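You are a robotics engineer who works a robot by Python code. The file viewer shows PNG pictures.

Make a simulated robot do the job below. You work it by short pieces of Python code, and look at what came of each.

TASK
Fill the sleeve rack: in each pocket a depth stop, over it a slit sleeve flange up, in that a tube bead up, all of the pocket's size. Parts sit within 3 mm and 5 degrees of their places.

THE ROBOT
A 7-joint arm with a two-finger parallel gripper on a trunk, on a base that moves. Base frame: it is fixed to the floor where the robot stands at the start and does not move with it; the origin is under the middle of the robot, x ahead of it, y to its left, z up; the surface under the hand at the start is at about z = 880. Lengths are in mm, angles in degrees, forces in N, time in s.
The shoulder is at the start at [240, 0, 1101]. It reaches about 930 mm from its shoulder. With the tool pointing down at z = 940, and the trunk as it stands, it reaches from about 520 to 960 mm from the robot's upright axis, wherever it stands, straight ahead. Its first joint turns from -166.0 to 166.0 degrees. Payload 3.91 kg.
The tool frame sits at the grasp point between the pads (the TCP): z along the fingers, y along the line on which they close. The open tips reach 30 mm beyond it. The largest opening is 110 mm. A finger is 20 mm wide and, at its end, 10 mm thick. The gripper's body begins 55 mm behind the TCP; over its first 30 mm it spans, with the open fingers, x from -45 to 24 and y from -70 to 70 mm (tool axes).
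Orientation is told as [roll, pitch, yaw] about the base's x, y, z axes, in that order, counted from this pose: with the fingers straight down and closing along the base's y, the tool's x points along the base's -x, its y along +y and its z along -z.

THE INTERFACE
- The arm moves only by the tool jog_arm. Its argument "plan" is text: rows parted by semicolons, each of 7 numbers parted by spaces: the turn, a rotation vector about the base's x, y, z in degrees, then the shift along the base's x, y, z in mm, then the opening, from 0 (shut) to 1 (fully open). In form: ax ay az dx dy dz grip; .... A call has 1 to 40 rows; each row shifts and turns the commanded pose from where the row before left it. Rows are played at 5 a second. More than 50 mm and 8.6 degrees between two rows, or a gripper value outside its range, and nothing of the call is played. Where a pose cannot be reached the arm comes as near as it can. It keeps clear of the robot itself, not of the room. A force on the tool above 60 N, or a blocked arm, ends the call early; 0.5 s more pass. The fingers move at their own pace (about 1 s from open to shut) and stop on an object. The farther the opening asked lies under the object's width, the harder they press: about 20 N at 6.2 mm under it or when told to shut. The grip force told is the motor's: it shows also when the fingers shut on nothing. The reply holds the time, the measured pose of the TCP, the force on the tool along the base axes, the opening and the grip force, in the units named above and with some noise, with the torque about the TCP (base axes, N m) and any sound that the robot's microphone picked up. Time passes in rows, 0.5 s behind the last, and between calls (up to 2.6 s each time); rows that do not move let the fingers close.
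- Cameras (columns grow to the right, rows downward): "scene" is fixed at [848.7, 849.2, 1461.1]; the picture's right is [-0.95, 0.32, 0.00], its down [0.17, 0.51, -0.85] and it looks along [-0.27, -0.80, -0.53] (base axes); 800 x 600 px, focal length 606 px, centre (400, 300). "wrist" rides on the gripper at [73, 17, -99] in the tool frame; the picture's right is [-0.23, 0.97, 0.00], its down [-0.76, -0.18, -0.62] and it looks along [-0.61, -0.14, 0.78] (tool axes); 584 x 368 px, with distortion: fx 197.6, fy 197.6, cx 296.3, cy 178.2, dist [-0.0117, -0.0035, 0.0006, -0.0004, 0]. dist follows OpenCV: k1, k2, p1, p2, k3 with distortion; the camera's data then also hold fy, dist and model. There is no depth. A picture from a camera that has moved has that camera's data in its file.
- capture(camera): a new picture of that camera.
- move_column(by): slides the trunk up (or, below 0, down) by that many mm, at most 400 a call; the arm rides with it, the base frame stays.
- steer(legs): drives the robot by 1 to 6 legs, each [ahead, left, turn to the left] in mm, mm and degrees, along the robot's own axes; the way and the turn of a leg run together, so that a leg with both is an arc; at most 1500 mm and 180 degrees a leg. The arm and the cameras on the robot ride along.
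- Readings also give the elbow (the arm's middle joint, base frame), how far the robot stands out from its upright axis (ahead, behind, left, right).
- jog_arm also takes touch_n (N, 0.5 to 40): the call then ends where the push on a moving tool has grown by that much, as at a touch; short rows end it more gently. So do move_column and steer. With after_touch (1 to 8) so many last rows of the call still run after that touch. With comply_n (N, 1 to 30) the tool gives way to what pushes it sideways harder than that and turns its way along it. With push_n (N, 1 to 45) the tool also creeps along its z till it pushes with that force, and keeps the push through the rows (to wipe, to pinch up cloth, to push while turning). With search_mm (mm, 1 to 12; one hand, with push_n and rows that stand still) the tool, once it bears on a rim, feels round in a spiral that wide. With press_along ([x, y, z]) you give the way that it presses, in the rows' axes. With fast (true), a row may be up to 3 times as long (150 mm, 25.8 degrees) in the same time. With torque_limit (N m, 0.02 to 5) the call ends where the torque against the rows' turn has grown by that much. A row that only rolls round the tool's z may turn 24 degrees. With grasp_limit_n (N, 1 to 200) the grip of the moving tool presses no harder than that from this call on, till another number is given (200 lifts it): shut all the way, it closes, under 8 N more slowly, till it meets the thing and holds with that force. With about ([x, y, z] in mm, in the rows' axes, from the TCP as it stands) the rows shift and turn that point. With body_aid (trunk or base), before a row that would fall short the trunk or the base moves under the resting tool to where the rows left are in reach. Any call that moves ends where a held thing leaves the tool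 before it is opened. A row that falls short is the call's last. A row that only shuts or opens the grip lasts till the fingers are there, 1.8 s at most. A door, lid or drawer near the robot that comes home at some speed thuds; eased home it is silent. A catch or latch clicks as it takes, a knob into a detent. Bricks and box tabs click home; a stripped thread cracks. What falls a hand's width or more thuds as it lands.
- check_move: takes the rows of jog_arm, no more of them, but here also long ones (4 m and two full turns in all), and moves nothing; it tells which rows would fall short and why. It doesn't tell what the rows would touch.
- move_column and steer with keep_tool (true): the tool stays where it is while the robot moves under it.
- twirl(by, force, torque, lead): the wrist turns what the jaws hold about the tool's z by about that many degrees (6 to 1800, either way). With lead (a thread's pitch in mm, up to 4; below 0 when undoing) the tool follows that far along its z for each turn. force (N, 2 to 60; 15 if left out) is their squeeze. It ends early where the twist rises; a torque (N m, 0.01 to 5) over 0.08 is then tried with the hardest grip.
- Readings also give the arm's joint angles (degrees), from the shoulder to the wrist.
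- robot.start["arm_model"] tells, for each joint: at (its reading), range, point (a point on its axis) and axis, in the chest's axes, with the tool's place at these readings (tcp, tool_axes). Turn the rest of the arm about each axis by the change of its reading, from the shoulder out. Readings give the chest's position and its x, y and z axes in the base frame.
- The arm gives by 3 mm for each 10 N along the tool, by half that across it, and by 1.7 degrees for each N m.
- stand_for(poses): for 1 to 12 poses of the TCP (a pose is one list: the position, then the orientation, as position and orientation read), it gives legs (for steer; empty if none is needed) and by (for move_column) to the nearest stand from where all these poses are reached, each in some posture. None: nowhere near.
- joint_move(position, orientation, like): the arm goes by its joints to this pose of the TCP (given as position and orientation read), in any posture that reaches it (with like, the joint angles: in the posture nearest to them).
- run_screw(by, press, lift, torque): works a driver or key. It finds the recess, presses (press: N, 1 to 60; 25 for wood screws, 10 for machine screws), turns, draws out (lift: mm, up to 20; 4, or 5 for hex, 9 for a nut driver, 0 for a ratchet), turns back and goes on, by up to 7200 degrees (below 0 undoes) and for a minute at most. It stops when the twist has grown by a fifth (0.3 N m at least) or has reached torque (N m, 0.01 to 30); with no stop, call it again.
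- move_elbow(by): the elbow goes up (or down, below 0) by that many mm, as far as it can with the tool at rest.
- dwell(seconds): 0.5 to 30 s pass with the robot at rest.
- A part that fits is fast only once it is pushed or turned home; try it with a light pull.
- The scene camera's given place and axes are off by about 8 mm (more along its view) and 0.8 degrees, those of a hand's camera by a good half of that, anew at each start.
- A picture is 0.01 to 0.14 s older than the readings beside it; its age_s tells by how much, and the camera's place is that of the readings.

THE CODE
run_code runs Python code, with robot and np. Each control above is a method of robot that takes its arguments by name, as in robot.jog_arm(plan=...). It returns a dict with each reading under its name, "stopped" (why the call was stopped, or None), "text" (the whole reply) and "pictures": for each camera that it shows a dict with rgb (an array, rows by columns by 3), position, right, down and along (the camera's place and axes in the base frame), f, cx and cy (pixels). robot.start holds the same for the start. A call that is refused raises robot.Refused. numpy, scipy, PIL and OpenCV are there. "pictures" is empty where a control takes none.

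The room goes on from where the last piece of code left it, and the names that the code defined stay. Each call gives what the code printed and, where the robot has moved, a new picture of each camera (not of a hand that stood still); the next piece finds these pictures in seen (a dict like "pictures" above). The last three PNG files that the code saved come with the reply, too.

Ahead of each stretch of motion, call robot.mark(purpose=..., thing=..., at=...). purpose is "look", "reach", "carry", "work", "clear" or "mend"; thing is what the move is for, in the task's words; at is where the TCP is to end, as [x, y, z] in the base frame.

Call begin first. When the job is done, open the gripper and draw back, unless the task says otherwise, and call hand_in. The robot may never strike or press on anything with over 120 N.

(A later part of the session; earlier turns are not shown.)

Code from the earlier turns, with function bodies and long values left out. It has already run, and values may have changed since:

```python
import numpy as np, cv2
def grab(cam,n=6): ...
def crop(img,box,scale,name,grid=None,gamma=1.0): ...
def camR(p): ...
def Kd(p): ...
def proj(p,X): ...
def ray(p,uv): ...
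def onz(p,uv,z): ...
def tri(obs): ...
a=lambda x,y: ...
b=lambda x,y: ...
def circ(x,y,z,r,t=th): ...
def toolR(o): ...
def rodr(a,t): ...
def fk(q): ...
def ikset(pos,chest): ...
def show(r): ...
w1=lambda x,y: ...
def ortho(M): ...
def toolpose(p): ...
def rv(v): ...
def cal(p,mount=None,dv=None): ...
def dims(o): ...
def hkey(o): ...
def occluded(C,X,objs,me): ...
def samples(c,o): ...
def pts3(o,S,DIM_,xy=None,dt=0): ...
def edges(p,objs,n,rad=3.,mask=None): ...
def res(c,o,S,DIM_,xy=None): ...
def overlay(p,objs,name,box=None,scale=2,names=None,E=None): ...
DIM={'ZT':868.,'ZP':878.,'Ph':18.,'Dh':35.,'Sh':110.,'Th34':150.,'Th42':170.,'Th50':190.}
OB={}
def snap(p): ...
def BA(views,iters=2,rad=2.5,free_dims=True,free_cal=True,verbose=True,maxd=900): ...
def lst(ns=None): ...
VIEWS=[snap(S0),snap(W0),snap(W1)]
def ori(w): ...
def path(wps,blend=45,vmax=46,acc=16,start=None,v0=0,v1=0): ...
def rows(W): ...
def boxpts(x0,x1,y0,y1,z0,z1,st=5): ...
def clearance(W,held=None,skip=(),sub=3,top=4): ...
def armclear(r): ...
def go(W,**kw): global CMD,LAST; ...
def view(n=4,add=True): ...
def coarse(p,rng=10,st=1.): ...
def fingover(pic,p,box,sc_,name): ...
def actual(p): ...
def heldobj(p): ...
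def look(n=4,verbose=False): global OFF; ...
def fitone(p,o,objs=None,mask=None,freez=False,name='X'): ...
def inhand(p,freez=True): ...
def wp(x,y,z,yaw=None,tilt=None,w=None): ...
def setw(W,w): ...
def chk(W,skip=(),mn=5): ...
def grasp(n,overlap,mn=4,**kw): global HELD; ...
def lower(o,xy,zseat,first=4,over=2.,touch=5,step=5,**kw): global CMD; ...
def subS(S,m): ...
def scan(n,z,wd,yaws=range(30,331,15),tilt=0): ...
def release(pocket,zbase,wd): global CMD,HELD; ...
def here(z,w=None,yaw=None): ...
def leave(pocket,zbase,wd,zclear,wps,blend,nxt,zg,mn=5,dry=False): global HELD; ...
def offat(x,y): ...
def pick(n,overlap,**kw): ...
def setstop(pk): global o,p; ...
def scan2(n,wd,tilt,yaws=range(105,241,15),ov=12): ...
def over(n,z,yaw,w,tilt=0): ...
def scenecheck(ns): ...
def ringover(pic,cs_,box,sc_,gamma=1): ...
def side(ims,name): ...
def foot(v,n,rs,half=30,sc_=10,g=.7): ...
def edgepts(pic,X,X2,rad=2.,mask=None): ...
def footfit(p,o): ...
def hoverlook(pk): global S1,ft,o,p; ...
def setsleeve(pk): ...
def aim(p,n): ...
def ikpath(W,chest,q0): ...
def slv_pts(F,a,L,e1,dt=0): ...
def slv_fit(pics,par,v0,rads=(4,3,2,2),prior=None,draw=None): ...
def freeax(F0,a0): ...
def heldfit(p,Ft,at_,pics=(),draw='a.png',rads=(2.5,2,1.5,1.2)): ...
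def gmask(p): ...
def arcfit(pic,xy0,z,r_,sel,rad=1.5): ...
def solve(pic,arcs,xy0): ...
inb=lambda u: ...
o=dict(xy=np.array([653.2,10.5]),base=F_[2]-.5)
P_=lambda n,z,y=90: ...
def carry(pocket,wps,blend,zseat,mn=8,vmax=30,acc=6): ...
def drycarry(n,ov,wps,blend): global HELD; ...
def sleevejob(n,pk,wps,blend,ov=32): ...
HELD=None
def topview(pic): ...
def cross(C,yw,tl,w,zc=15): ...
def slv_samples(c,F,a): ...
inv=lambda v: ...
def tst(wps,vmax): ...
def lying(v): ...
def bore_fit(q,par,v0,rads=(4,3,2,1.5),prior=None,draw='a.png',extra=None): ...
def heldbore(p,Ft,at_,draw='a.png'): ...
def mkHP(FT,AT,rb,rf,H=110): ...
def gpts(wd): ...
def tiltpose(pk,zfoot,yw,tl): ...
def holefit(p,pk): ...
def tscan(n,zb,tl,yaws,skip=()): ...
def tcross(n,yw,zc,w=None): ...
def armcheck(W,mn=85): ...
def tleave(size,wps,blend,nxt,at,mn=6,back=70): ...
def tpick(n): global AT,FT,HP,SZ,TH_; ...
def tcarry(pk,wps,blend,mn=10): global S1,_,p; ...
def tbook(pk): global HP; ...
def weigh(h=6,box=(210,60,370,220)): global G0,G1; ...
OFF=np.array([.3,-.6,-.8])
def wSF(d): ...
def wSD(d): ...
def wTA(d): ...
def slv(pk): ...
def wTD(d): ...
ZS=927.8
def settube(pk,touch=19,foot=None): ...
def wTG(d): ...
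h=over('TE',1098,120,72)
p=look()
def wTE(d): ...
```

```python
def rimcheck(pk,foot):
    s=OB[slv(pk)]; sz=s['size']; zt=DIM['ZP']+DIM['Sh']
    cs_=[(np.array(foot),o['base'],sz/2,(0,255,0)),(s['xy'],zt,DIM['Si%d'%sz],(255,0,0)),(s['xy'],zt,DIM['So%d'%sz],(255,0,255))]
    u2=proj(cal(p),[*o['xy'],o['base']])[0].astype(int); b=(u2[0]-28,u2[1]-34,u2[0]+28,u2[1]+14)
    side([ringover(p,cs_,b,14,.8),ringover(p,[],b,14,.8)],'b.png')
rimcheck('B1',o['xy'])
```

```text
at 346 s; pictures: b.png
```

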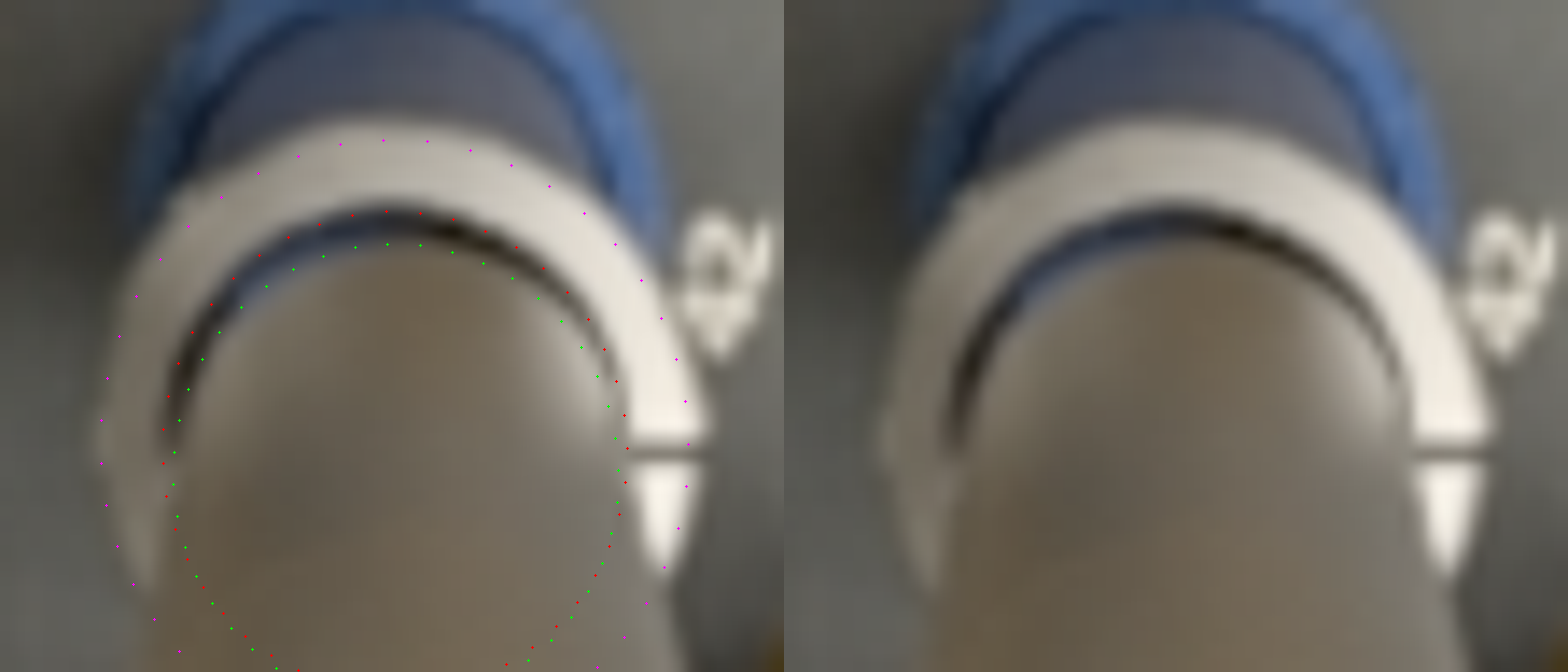

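```python
rt=cal(p)['right'][:2]; e=cal(p)['position'][:2]-o['xy']; e/=np.linalg.norm(e)
foot=o['xy']+.65*rt-.2*e; print(foot); VIEWS.pop()
r=settube('B1',foot=foot)
```

```text
[ 758.8  -139.19]
shift [0.15 2.11]
t 350.1 cmd [ 756.45 -134.95 1094.12  120.      0.  ] err [ 1.15  0.05 -0.22] [0.4, 0.3, 119.8] F [0.7, -0.3, -0.1] T [0.02, -0.12, -0.03] w 45.5 20.0 | elbow [562.3, 167.6, 1269.6] chest z 1163.9 arm (166, 'TD')  {"joints allow a turn about the tool's z of": [170.0, -170.0]}
above seat 0.2
at 350 s; pictures: scene, wrist
```

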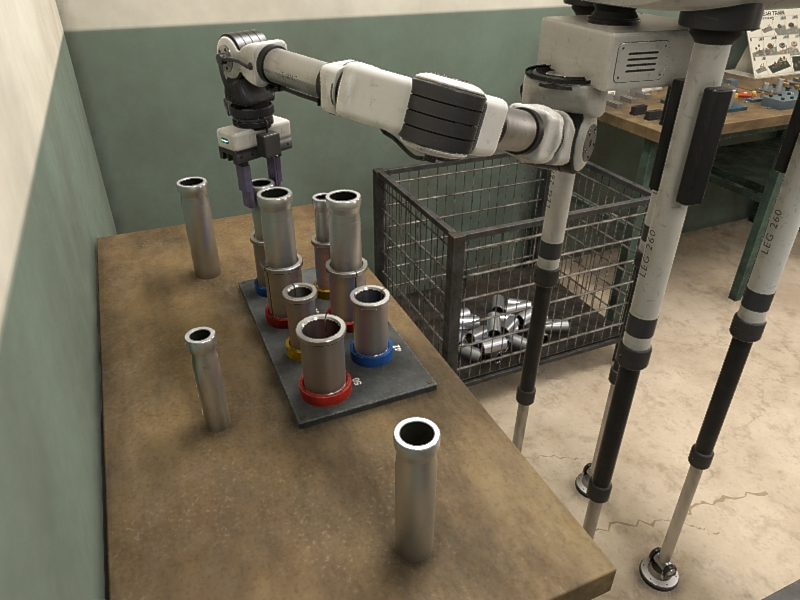

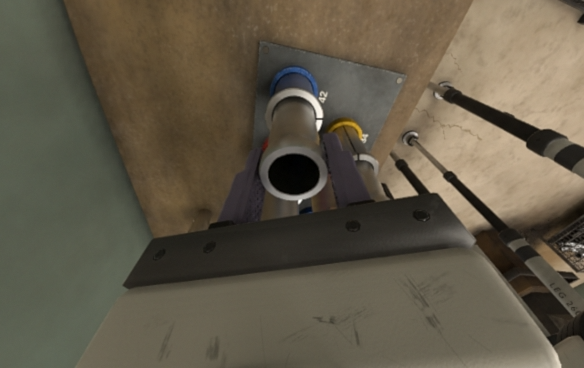

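```python
h=over('TF',1119,122,80)
leave('B1',ZS,66,1142,[[815,-198,1143,121,0,74],h],50,'TF',1066.)
p=look(); aim(p,'TF'); print(OFF)
overlay(p,p['objs'],'a.png',(190,40,410,260),3)
scenecheck(['TE','TG'])
```

```text
10 rows [('TE/fing', 9.7, 0.0), ('TF/fing', 23.4, 10.0), ('TG/body', 41.9, 0.0), ('TE/body', 52.4, 0.0)] every row is in reach
t 352.1 cmd [ 756.45 -134.95 1142.    120.      0.  ] err [ 1.15  0.05 -2.  ] [0.5, 0.3, 119.8] F [0.3, 0.3, 0.6] T [0.04, 0.0, 0.0] w 65.4 0.1 | elbow [559.7, 164.3, 1289.3] chest z 1163.6 arm (195, 'TD')  {"joints allow a turn about the tool's z of": [170.0, -170.0]}
t 354.0 cmd [ 867.29 -256.56 1119.    122.      0.  ] err [ 0.61  0.36 -1.6 ] [0.6, 0.4, 121.8] F [-0.5, -0.6, -0.1] T [-0.04, 0.0, 0.02] w 79.6 0.0 | elbow [616.8, 2.1, 1261.8] chest z 1163.7 arm (144, 'TD')  {"joints allow a turn about the tool's z of": [160.0, -180.0]}
campose [ 1.79 -0.86 -2.15] [  0.71   0.35 121.76]
off [ 1.81  0.42 -1.78] rpy [  0.64   0.36 121.77] dv [ 0.62  0.67  0.09  0.02 -0.01 -0.01] n 138 mad 0.13 mount [ 3.94  2.29 -4.61 -0.35  0.   -0.43]
TF model [ 869.92 -256.77] this view [ 869.9 -256.8] 88 mad 0.12
[ 1.81  0.42 -1.78]
TE height over seat 0.3, side 0.2, n 72 mad 0.27
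TG height over seat -0.1, side -0.1, n 73 mad 0.31
at 354 s; pictures: scene, wrist, a.png
```

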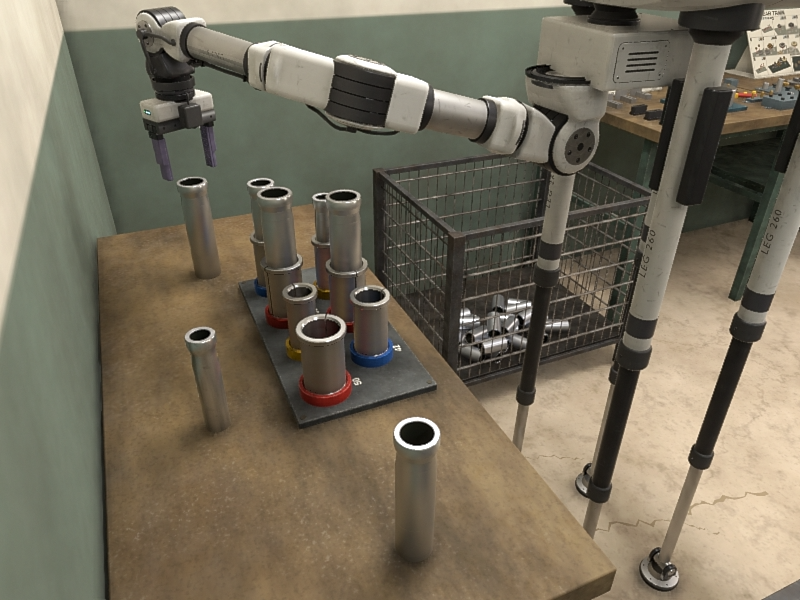

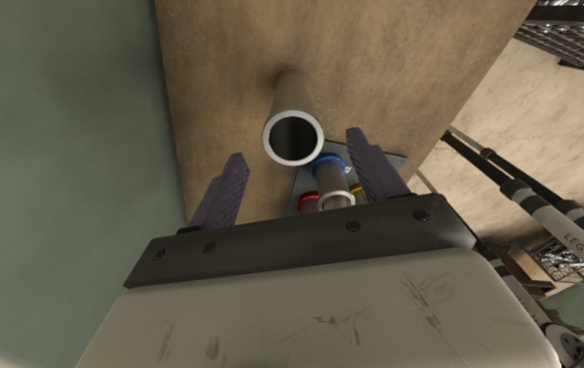

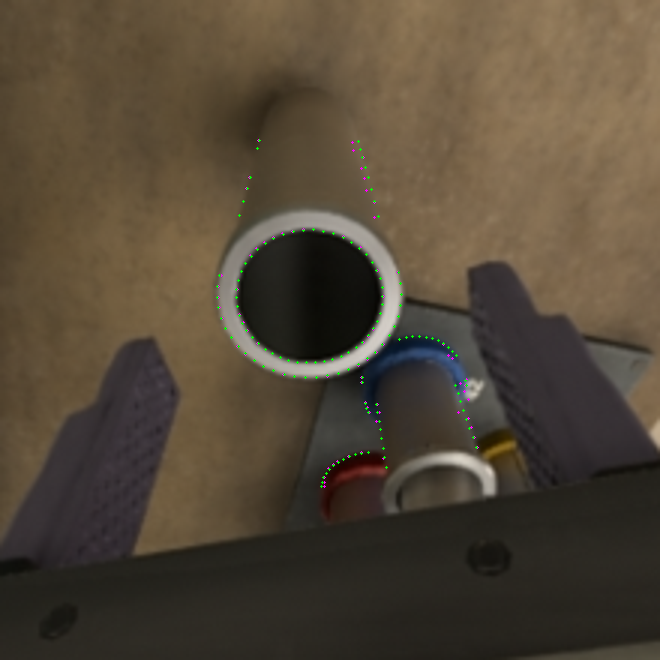

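```python
armcheck(path([here(1066)]))
def wTF(d):
    e=over('R3',1018+d,122,0)
    return [[868,-257,905+d,122,0,0],[852,-130,1005+d,122,0,0],[832,25,1023+d,122,0,0],e]
drycarry('TF',33,wTF,40)
pick('TF',33); r=weigh(7)
```

```text
arm (123, 'TD') [ -10.  103.   93.   63.   77.   93.    5.    0.  624.    9. 1242.]
dry [('SF/part', 16.9, 16.0), ('SC/part', 19.2, 13.0), ('SE/part', 35.4, 8.7), ('TG/part', 38.9, 9.0)] every row is in reach
5 rows [('TF/fing', 12.2, 2.3), ('TF/body', 53.8, 5.0), ('TE/body', 95.4, 5.0), ('TF/cam', 95.6, 5.0)] every row is in reach
t 356.4 cmd [ 868.09 -257.22 1067.52  122.      0.  ] err [ 2.91  1.92 -0.62] [0.5, 0.4, 121.9] F [-1.1, 0.1, 1.5] T [0.03, -0.06, -0.02] w 53.5 19.7 | elbow [622.0, 7.1, 1244.9] chest z 1163.7 arm (122, 'TD')  {"joints allow a turn about the tool's z of": [160.0, -180.0]}
t 357.6 cmd [ 868.09 -257.22 1074.52  122.      0.  ] err [ 2.01 -0.28 -4.12] [0.7, 0.3, 121.9] F [-0.3, 0.5, -8.4] T [0.0, -0.05, -0.05] w 53.2 19.9 | elbow [625.3, 7.0, 1241.9] chest z 1163.2 arm (123, 'TD')  {'mean force': [-0.01, 0.34, -8.08], "joints allow a turn about the tool's z of": [160.0, -180.0]}
at 358 s; pictures: scene, wrist, w.png
```

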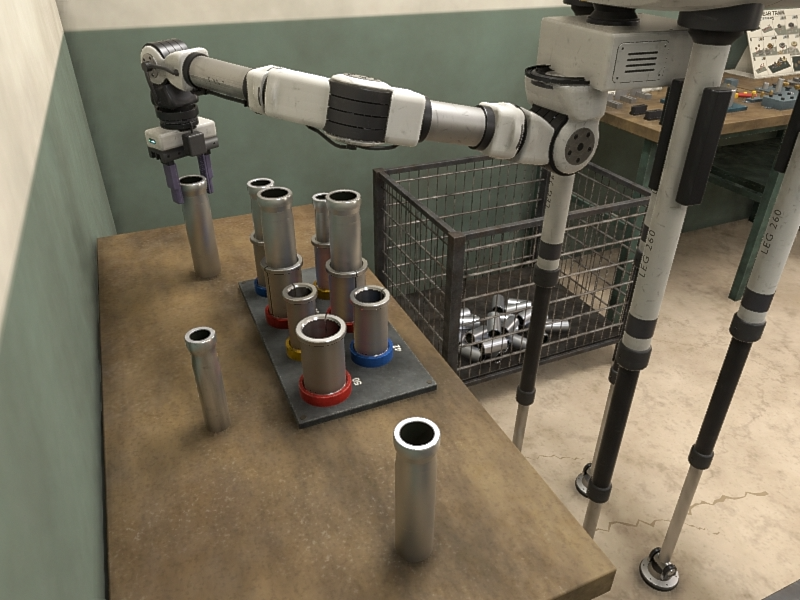

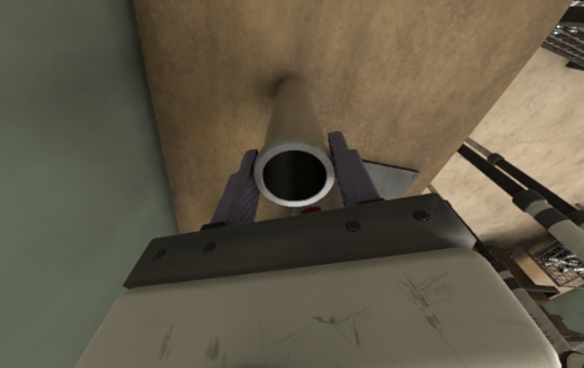

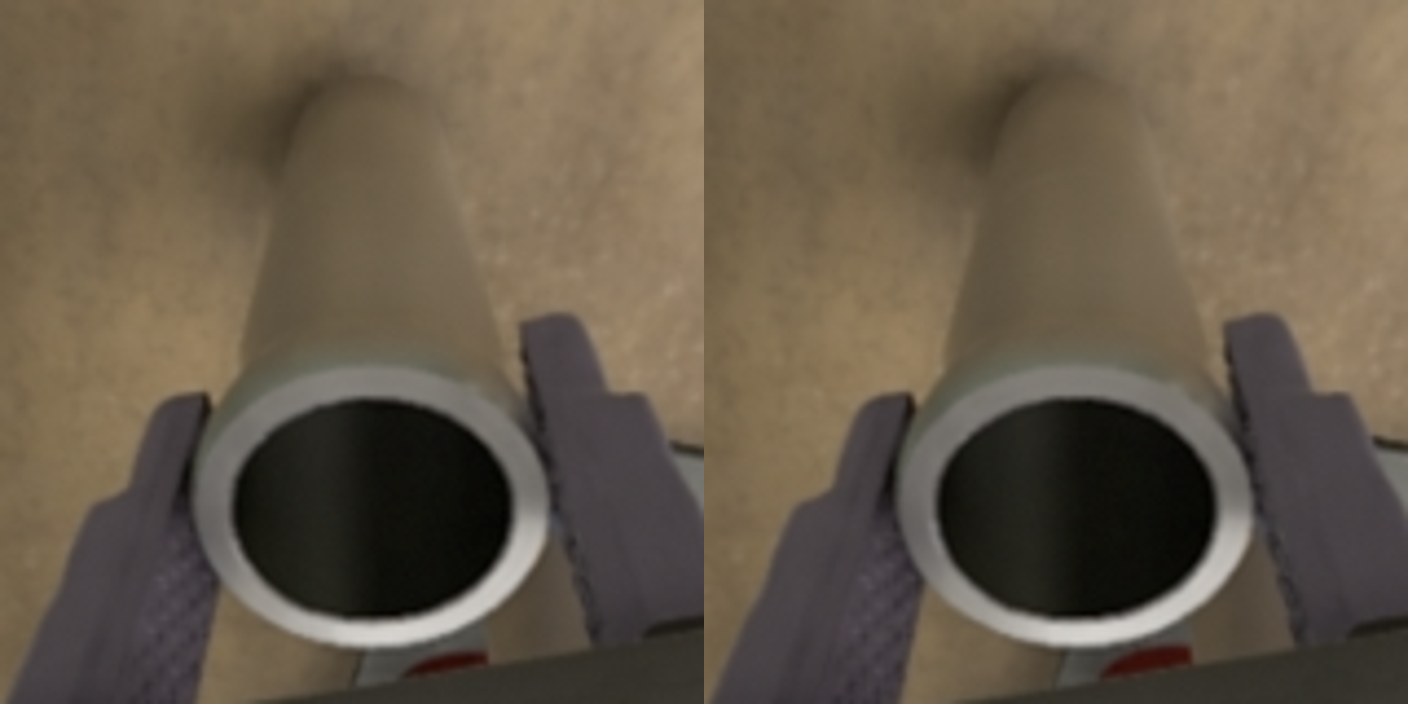

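```python
carry('R3',wTF(HELD[1]),40,ZS)
hoverlook('R3'); print(ft, OB[slv('R3')])
import shutil; shutil.copy('b.png','c.png'); rimcheck('R3',o['xy']+ft)
```

```text
22 rows [('SF/part', 16.9, 22.0), ('SC/part', 19.1, 17.0), ('SE/part', 35.4, 11.7), ('TG/part', 38.7, 12.0)] every row is in reach
t 362.5 cmd [ 727.2   176.24 1203.89  122.      0.  ] err [ 1.9   0.96 -3.59] [0.7, 0.3, 121.9] F [0.2, -0.2, -8.6] T [0.01, 0.0, 0.0] w 53.2 19.8 | elbow [406.3, 291.0, 1297.7] chest z 1163.3 arm (311, 'TD')  {"joints allow a turn about the tool's z of": [140.0, -70.0]}
campose [ 2.28  0.25 -2.92] [  0.74   0.25 121.82]
off [ 2.81  0.38 -3.11] rpy [  0.67   0.34 121.88] dv [ 0.72 -0.22  0.15 -0.03 -0.07  0.02] n 249 mad 0.13 mount [ 3.94  2.28 -4.61 -0.35 -0.   -0.43]
in hand (tool) [ -1.3   -2.02 185.86] expected [  0.     0.   185.89] n 66 mad 0.13
top [729.76 176.72] 1014.9113951001318 pocket [729.71 176.23] [728.76 177.12]
foot - top [-1.06 -0.81] (toward cam 0.43) n 34 mad 0.16
[-1.06 -0.81] {'kind': 'S', 'size': 50, 'xy': array([729.57, 176.49]), 'base': 'ZP', 'placed': 'R3', 'sd': array([0.2 , 0.25])}
at 362 s; pictures: scene, wrist, c.png, b.png
```

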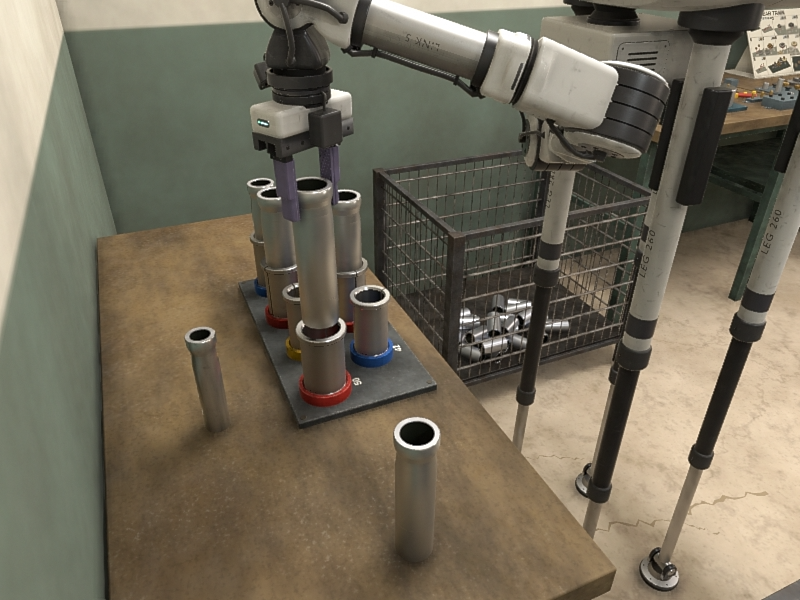

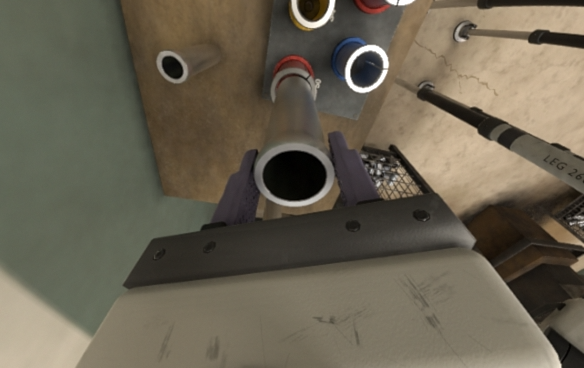

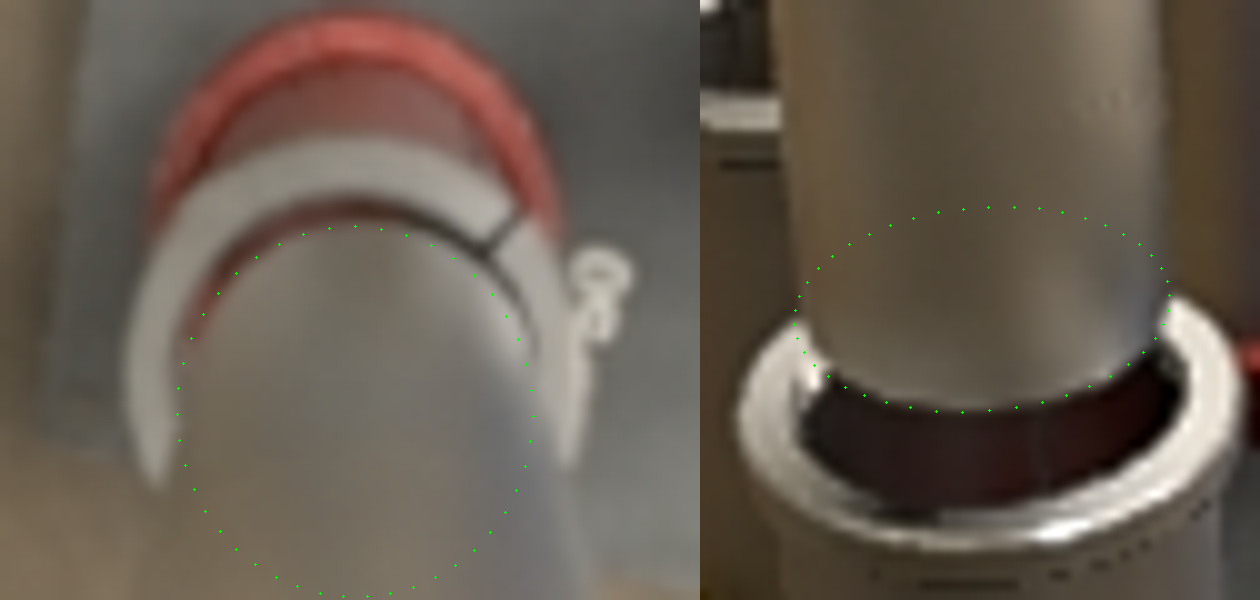

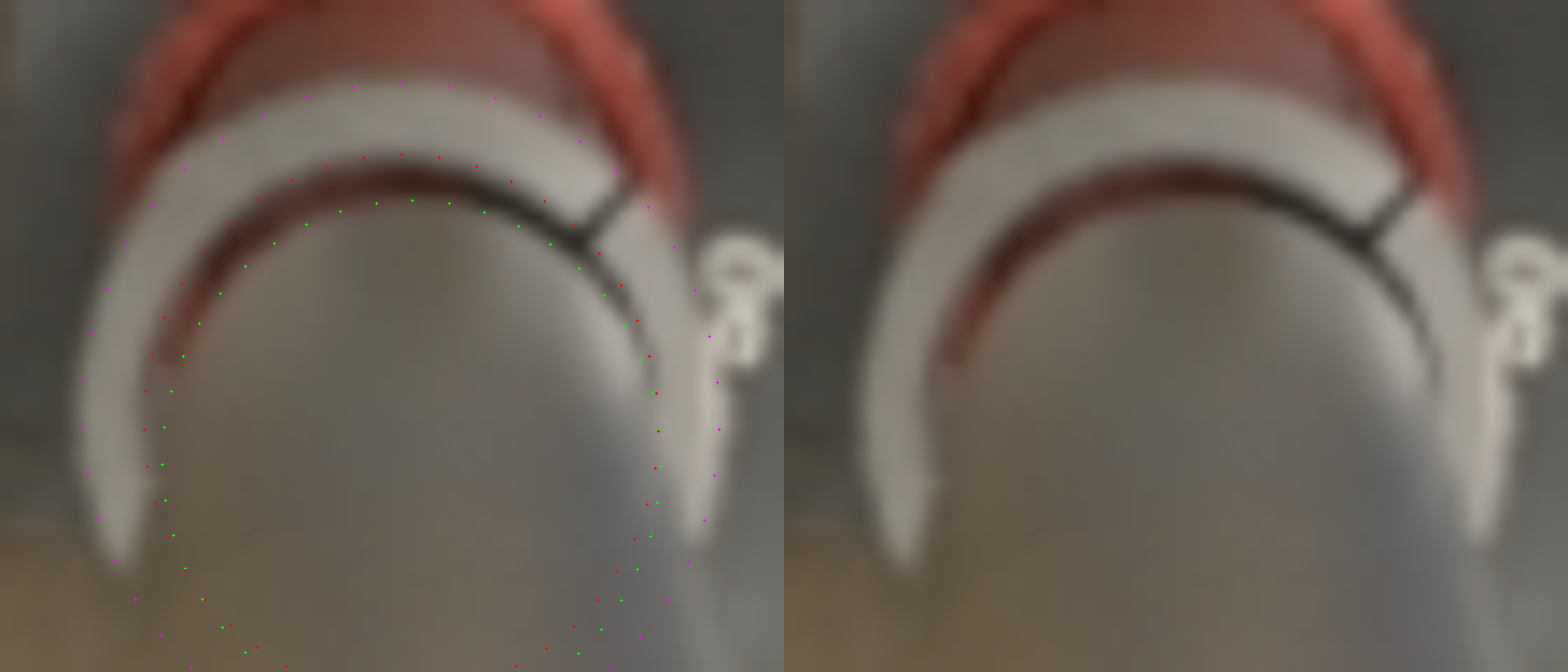

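```python
r=settube('R3')
h=over('TC',1029,122,62); armcheck(path([here(1160),[h[0],h[1],1150,122,0,62],h]),mn=0)
scan('TC',1029,62,yaws=range(60,271,15)); scan('Y2',1077,58,yaws=range(60,271,10))
```

```text
shift [0.89 0.2 ]
t 366.5 cmd [ 728.09  176.44 1114.28  122.      0.  ] err [ 2.71 -0.44  0.12] [0.5, 0.3, 121.9] F [0.2, 1.9, -2.6] T [0.06, -0.02, 0.03] w 53.2 19.8 | elbow [400.7, 308.2, 1253.0] chest z 1163.4 arm (254, 'TD')  {"joints allow a turn about the tool's z of": [140.0, -140.0]}
above seat 0.7
arm (204, 'TC') [ -51.   97.   89.   65.   84.   94.   44.    0.  524.  239. 1206.]
TC 60:81 75:77 90:77 105:77 120:78 135:77 150:59 165:47 180:42 195:36 210:33 225:39 240:51 255:70 270:77
Y2 60:37 70:38 80:30 90:25 100:22 110:23 120:26 130:26 140:23 150:22 160:22 170:23 180:25 190:25 200:23 210:21 220:24 230:29 240:33 250:32 260:30 270:25
at 367 s; pictures: scene, wrist
```

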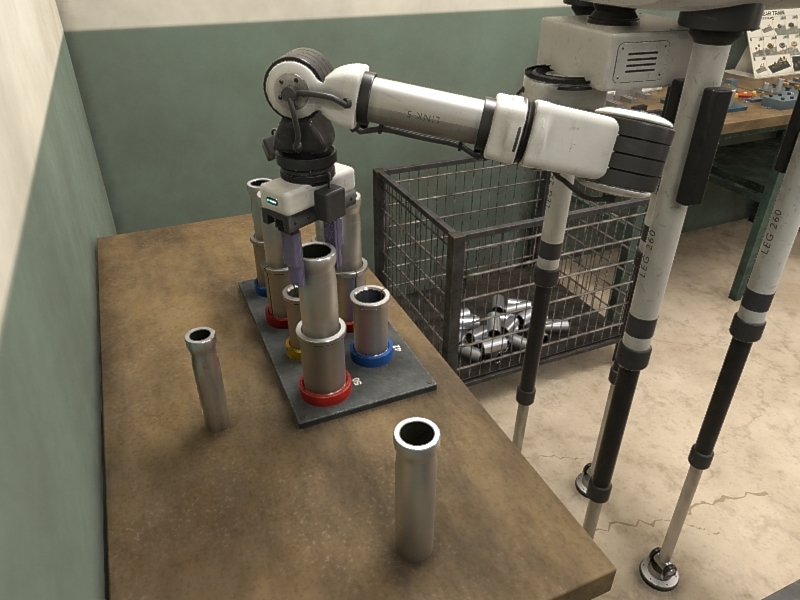

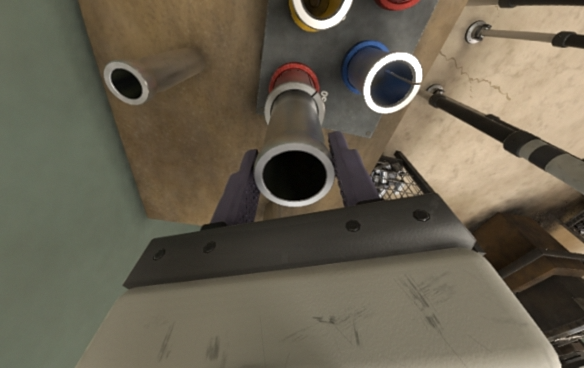

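```python
h=over('TC',1079,124,62)
leave('R3',ZS,74,1162,[[840,184,1163,123,0,68],h],50,'TC',1031.)
p=look(); aim(p,'TC'); print(OFF)
overlay(p,p['objs'],'a.png',(190,40,410,260),3)
scenecheck(['TF'])
armcheck(path([here(1031)]),mn=0); scan('Y2',1078,58,yaws=range(60,271,10))
print(clearance([*OB['Y2']['xy'],1078,124,0,58],skip=('Y2',),top=6))
```

```text
10 rows [('TF/fing', 9.7, 0.0), ('TC/fing', 23.0, 10.0), ('TF/body', 52.6, 0.0), ('SF/fing', 83.3, 0.0)] every row is in reach
t 368.5 cmd [ 728.09  176.44 1162.    122.      0.  ] err [ 1.81 -0.54 -3.  ] [0.5, 0.2, 121.9] F [-0.4, 0.5, -0.2] T [0.01, -0.02, -0.05] w 74.2 0.1 | elbow [403.3, 301.4, 1272.6] chest z 1163.7 arm (234, 'TF')  {"joints allow a turn about the tool's z of": [140.0, -100.0]}
t 370.5 cmd [ 880.87  187.12 1079.    124.      0.  ] err [ 1.73  0.38 -2.  ] [0.5, -0.1, 124.1] F [0.3, 0.8, -1.0] T [0.01, 0.0, 0.02] w 61.4 0.0 | elbow [529.0, 229.9, 1230.5] chest z 1163.8 arm (140, 'TF')  {"joints allow a turn about the tool's z of": [120.0, -220.0]}
campose [ 2.36 -1.74 -2.64] [  0.48  -0.15 124.07]
off [ 1.96 -0.19 -2.33] rpy [  0.48  -0.15 124.09] dv [-0.09  0.49 -0.01  0.03  0.01 -0.  ] n 352 mad 0.13 mount [ 3.94  2.28 -4.61 -0.35  0.   -0.43]
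TC model [883.42 187.06] this view [883.45 187.02] 92 mad 0.13
[ 1.96 -0.19 -2.33]
TF height over seat -0.2, side 0.5, n 73 mad 0.21
arm (107, 'TF') [ -51.   97.   89.   64.   84.   94.   43.    0.  524.  236. 1209.]
Y2 60:35 70:33 80:31 90:25 100:23 110:24 120:27 130:27 140:24 150:23 160:22 170:23 180:26 190:26 200:23 210:22 220:24 230:30 240:33 250:33 260:31 270:25
[('TD/body', 27.2, 0.0), ('TD/fing', 33.8, 0.0), ('TF/body', 34.1, 0.0), ('TG/body', 44.0, 0.0), ('SC/fing', 47.1, 0.0), ('TG/cam', 51.3, 0.0)]
at 371 s; pictures: scene, wrist, a.png
```

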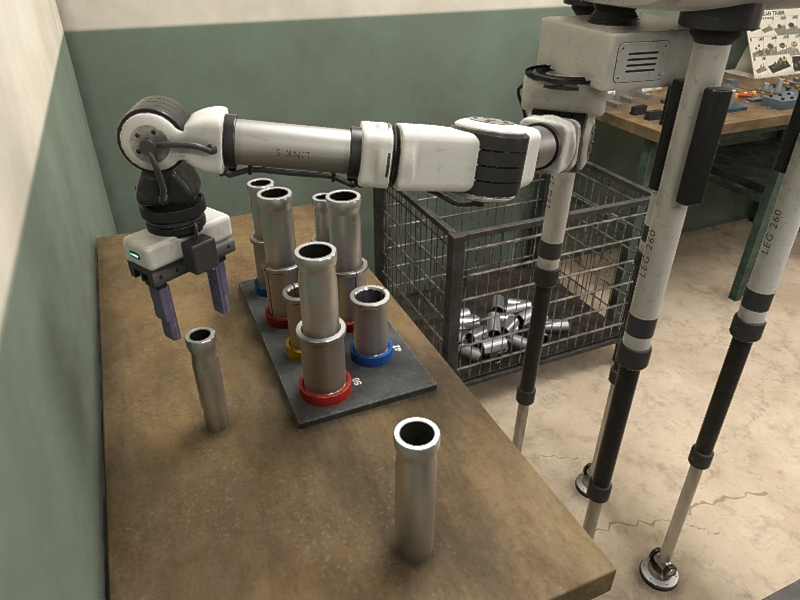

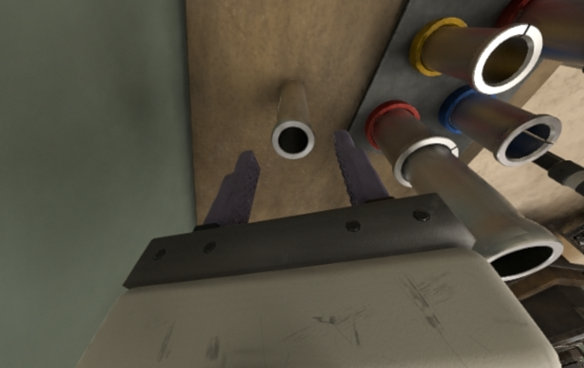

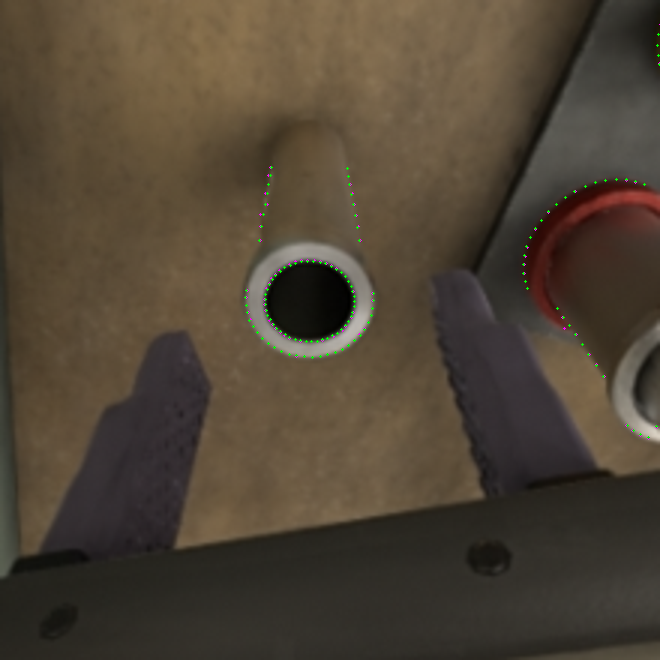

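```python
def wTC(d):
    e=over('Y2',1018+d,124,0)
    return [[881.5,187,905+d,124,0,0],[838,102,1023+d,124,0,0],e]
drycarry('TC',28,wTC,35)
pick('TC',28); r=weigh(7)
```

```text
dry [('SC/part', 17.0, 10.0), ('TD/fing', 54.5, 10.0), ('SF/part', 55.3, 8.3), ('SG/part', 56.9, 10.0)] every row is in reach
5 rows [('TC/fing', 11.3, 2.3), ('TC/body', 59.3, 5.0), ('TF/body', 65.1, 2.3), ('SF/fing', 79.2, 5.0)] every row is in reach
t 373.1 cmd [ 881.49  187.21 1033.03  124.      0.  ] err [ 2.61 -0.21 -2.13] [0.5, -0.1, 124.1] F [-0.3, 0.2, -0.6] T [0.0, 0.02, 0.01] w 37.2 19.7 | elbow [527.8, 231.8, 1206.0] chest z 1163.8 arm (107, 'TF')  {"joints allow a turn about the tool's z of": [120.0, -220.0]}
t 374.2 cmd [ 881.49  187.21 1040.03  124.      0.  ] err [ 2.21  0.29 -2.73] [0.5, -0.1, 124.1] F [-0.4, 0.5, -4.3] T [-0.02, 0.0, 0.0] w 37.2 19.7 | elbow [529.1, 234.0, 1211.5] chest z 1163.7 arm (112, 'TF')  {'mean force': [-0.3, 0.05, -4.12], "joints allow a turn about the tool's z of": [120.0, -220.0]}
at 374 s; pictures: scene, wrist, w.png
```

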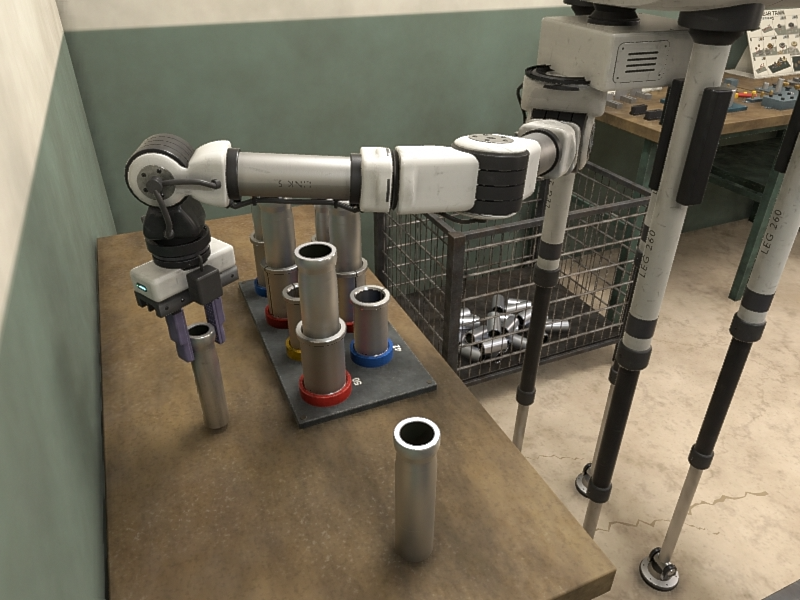

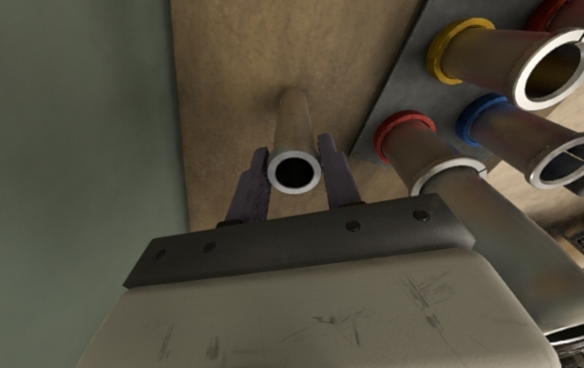

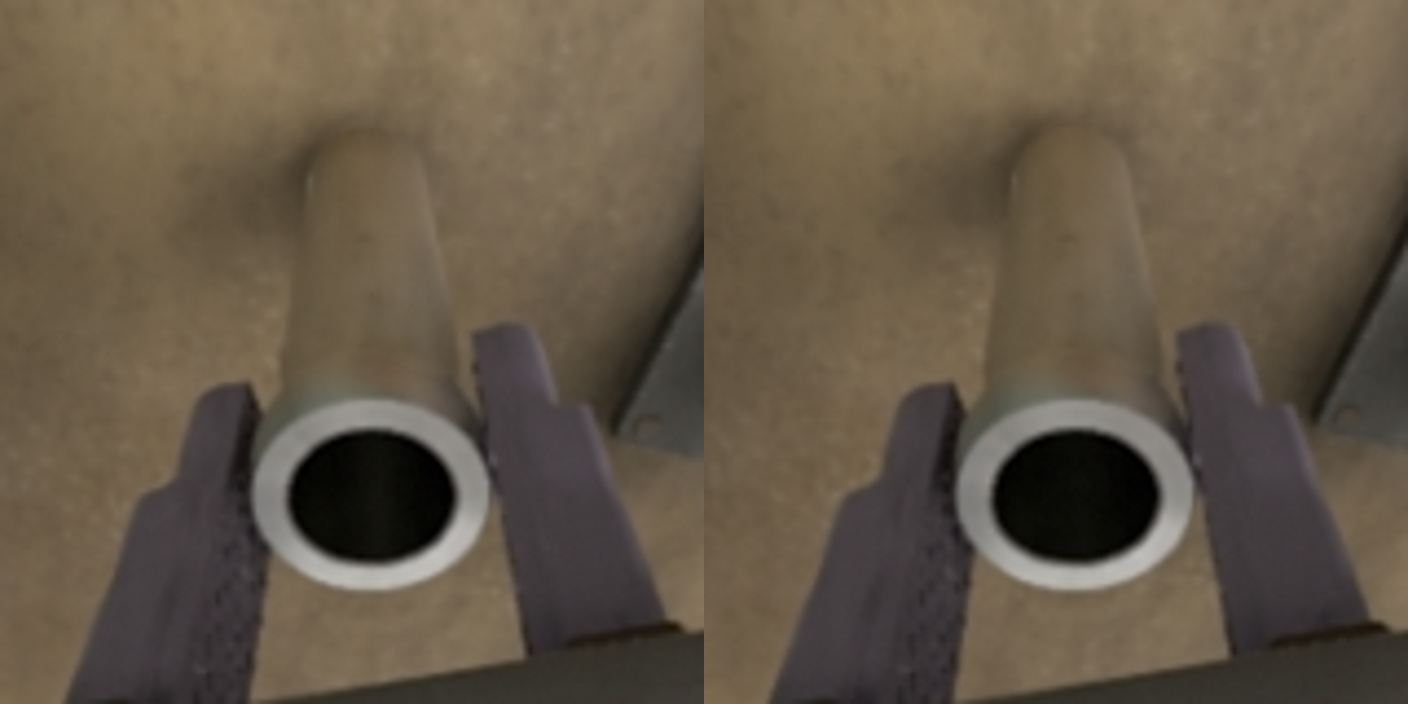

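```python
carry('Y2',wTC(HELD[1]),35,ZS)
hoverlook('Y2'); print(ft, OB[slv('Y2')])
rimcheck('Y2',o['xy']+ft)
```

```text
14 rows [('SC/part', 17.0, 14.0), ('TD/fing', 54.5, 14.0), ('SF/part', 55.3, 11.3), ('SG/part', 56.9, 14.0)] every row is in reach
t 377.3 cmd [ 737.03   71.92 1168.85  124.      0.  ] err [ 2.57 -0.92 -3.15] [0.5, -0.1, 124.1] F [0.3, 0.6, -4.1] T [0.02, 0.02, -0.01] w 37.2 20.4 | elbow [451.7, 268.6, 1287.5] chest z 1163.7 arm (236, 'TF')  {"joints allow a turn about the tool's z of": [160.0, -190.0]}
campose [ 2.96 -1.83 -2.46] [  0.61   0.02 124.1 ]
off [ 2.59 -0.89 -2.73] rpy [  0.55  -0.07 124.07] dv [-0.18  0.48  0.08  0.03  0.01 -0.03] n 268 mad 0.25 mount [ 3.94  2.27 -4.61 -0.35  0.   -0.43]
in hand (tool) [ -0.02  -1.28 150.84] expected [  0.     0.   150.85] n 69 mad 0.25
top [739.37  71.1 ] 1015.2805172482365 pocket [739.43  71.81] [738.53  72.94]
foot - top [-0.05 -0.52] (toward cam 0.47) n 37 mad 0.19
[-0.05 -0.52] {'kind': 'S', 'size': 34, 'xy': array([739.33,  72.24]), 'base': 'ZP', 'placed': 'Y2', 'sd': array([0.16, 0.16])}
at 377 s; pictures: scene, wrist, b.png
```

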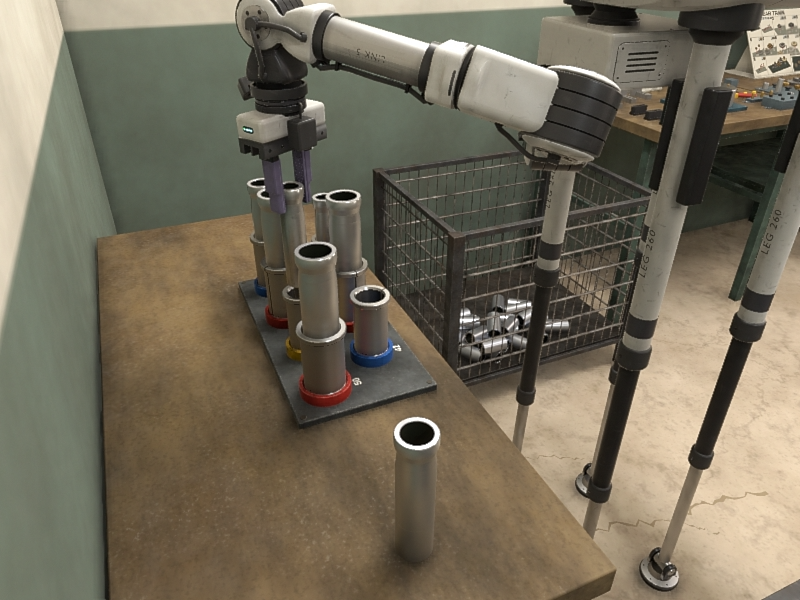

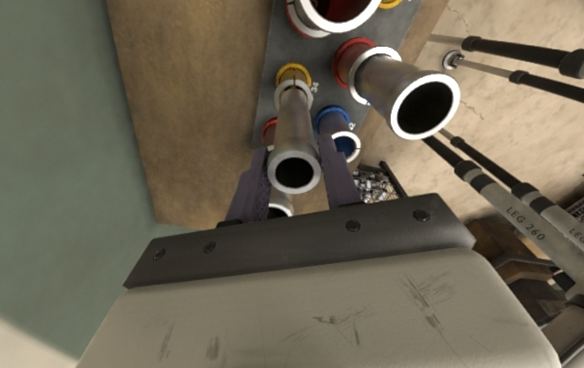

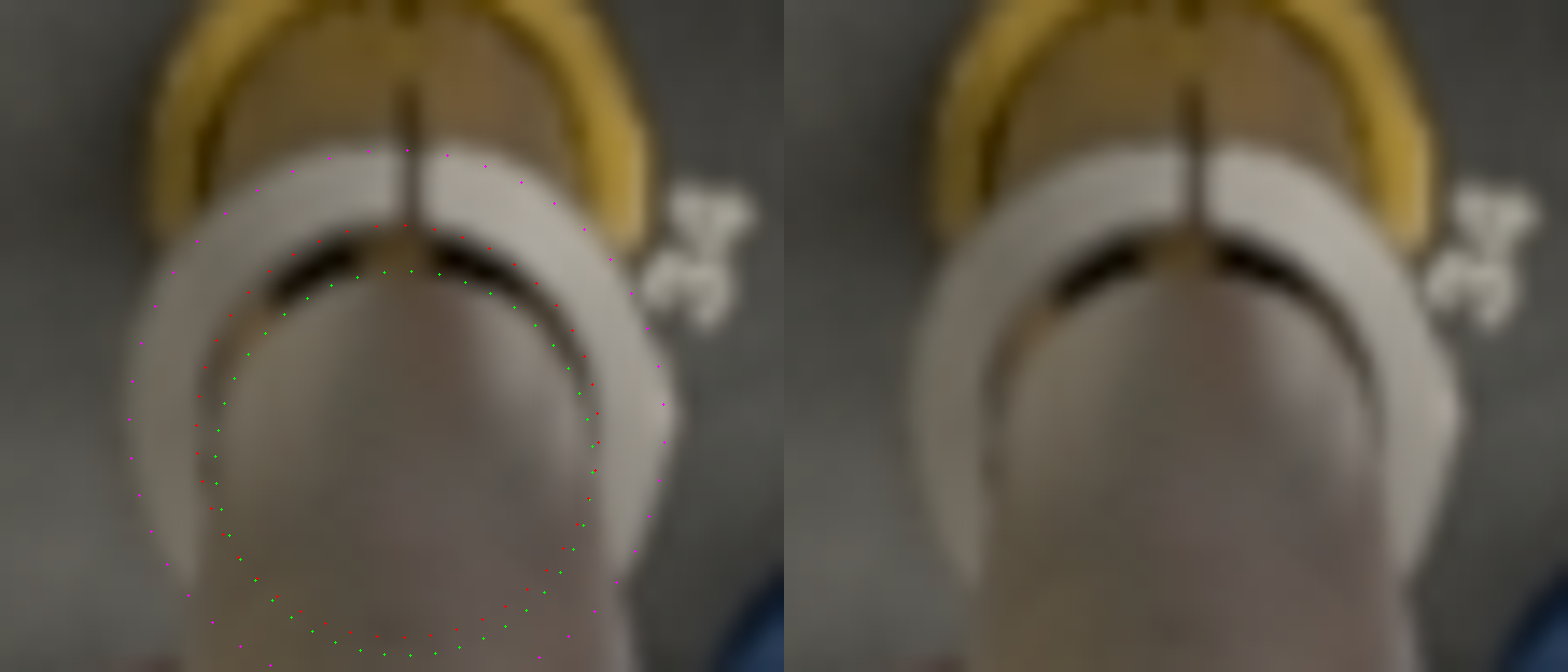

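```python
r=settube('Y2',touch=15)
scan('B2',1096,66,yaws=range(60,271,10))
```

```text
shift [0.11 1.22]
t 381.5 cmd [ 737.14   73.14 1078.87  124.      0.  ] err [ 2.76 -1.34  0.63] [0.4, -0.1, 124.1] F [-1.0, -0.1, 2.0] T [0.0, -0.02, 0.01] w 37.2 20.0 | elbow [451.5, 283.6, 1246.8] chest z 1164.0 arm (166, 'TF')  {"joints allow a turn about the tool's z of": [160.0, -190.0]}
above seat 0.9
B2 60:44 70:46 80:42 90:35 100:30 110:28 120:28 130:28 140:28 150:30 160:30 170:28 180:29 190:29 200:28 210:30 220:35 230:42 240:46 250:45 260:42 270:35
at 382 s; pictures: scene, wrist
```

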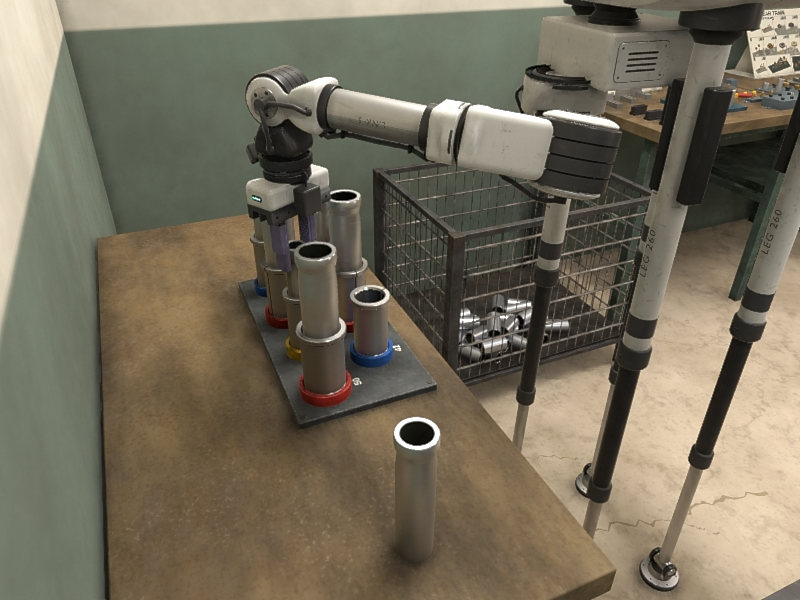

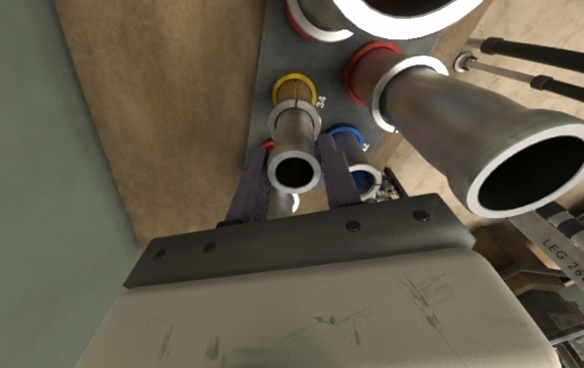

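```python
h=over('TB',1097,130,72)
leave('Y2',ZS,58,1168,[[712,300,1169,127,0,66],h],50,'TB',1048.)
p=look(); aim(p,'TB'); print(OFF)
overlay(p,p['objs'],'a.png',(190,40,410,260),3)
```

```text
17 rows [('TC/fing', 9.7, 0.0), ('TF/fing', 21.6, 8.0), ('TB/fing', 21.8, 17.0), ('TD/body', 27.4, 0.0)] every row is in reach
t 384.4 cmd [ 737.14   73.14 1168.    124.      0.  ] err [ 2.26 -0.34 -4.4 ] [0.5, -0.1, 124.1] F [-0.2, -0.6, -0.8] T [-0.03, 0.03, 0.0] w 58.3 0.1 | elbow [450.1, 268.0, 1284.7] chest z 1163.8 arm (236, 'TF')  {"joints allow a turn about the tool's z of": [160.0, -190.0]}
t 387.1 cmd [ 689.62  453.35 1097.    130.      0.  ] err [ 1.88  0.15 -4.4 ] [0.7, -0.1, 129.8] F [0.1, 0.2, -0.3] T [0.02, -0.01, -0.01] w 71.1 0.0 | elbow [359.8, 323.8, 1235.2] chest z 1163.9 arm (243, 'TB')  {"joints allow a turn about the tool's z of": [100.0, -240.0]}
campose [ 2.24  0.01 -2.5 ] [  0.72  -0.08 129.72]
off [ 2.04 -0.26 -3.46] rpy [  0.71  -0.09 129.76] dv [-0.02 -0.34 -0.   -0.   -0.   -0.  ] n 90 mad 0.13 mount [ 3.95  2.27 -4.61 -0.35  0.   -0.43]
TB model [692.28 453.28] this view [692.26 453.3 ] 90 mad 0.13
[ 2.04 -0.26 -3.46]
at 387 s; pictures: scene, wrist, a.png
```

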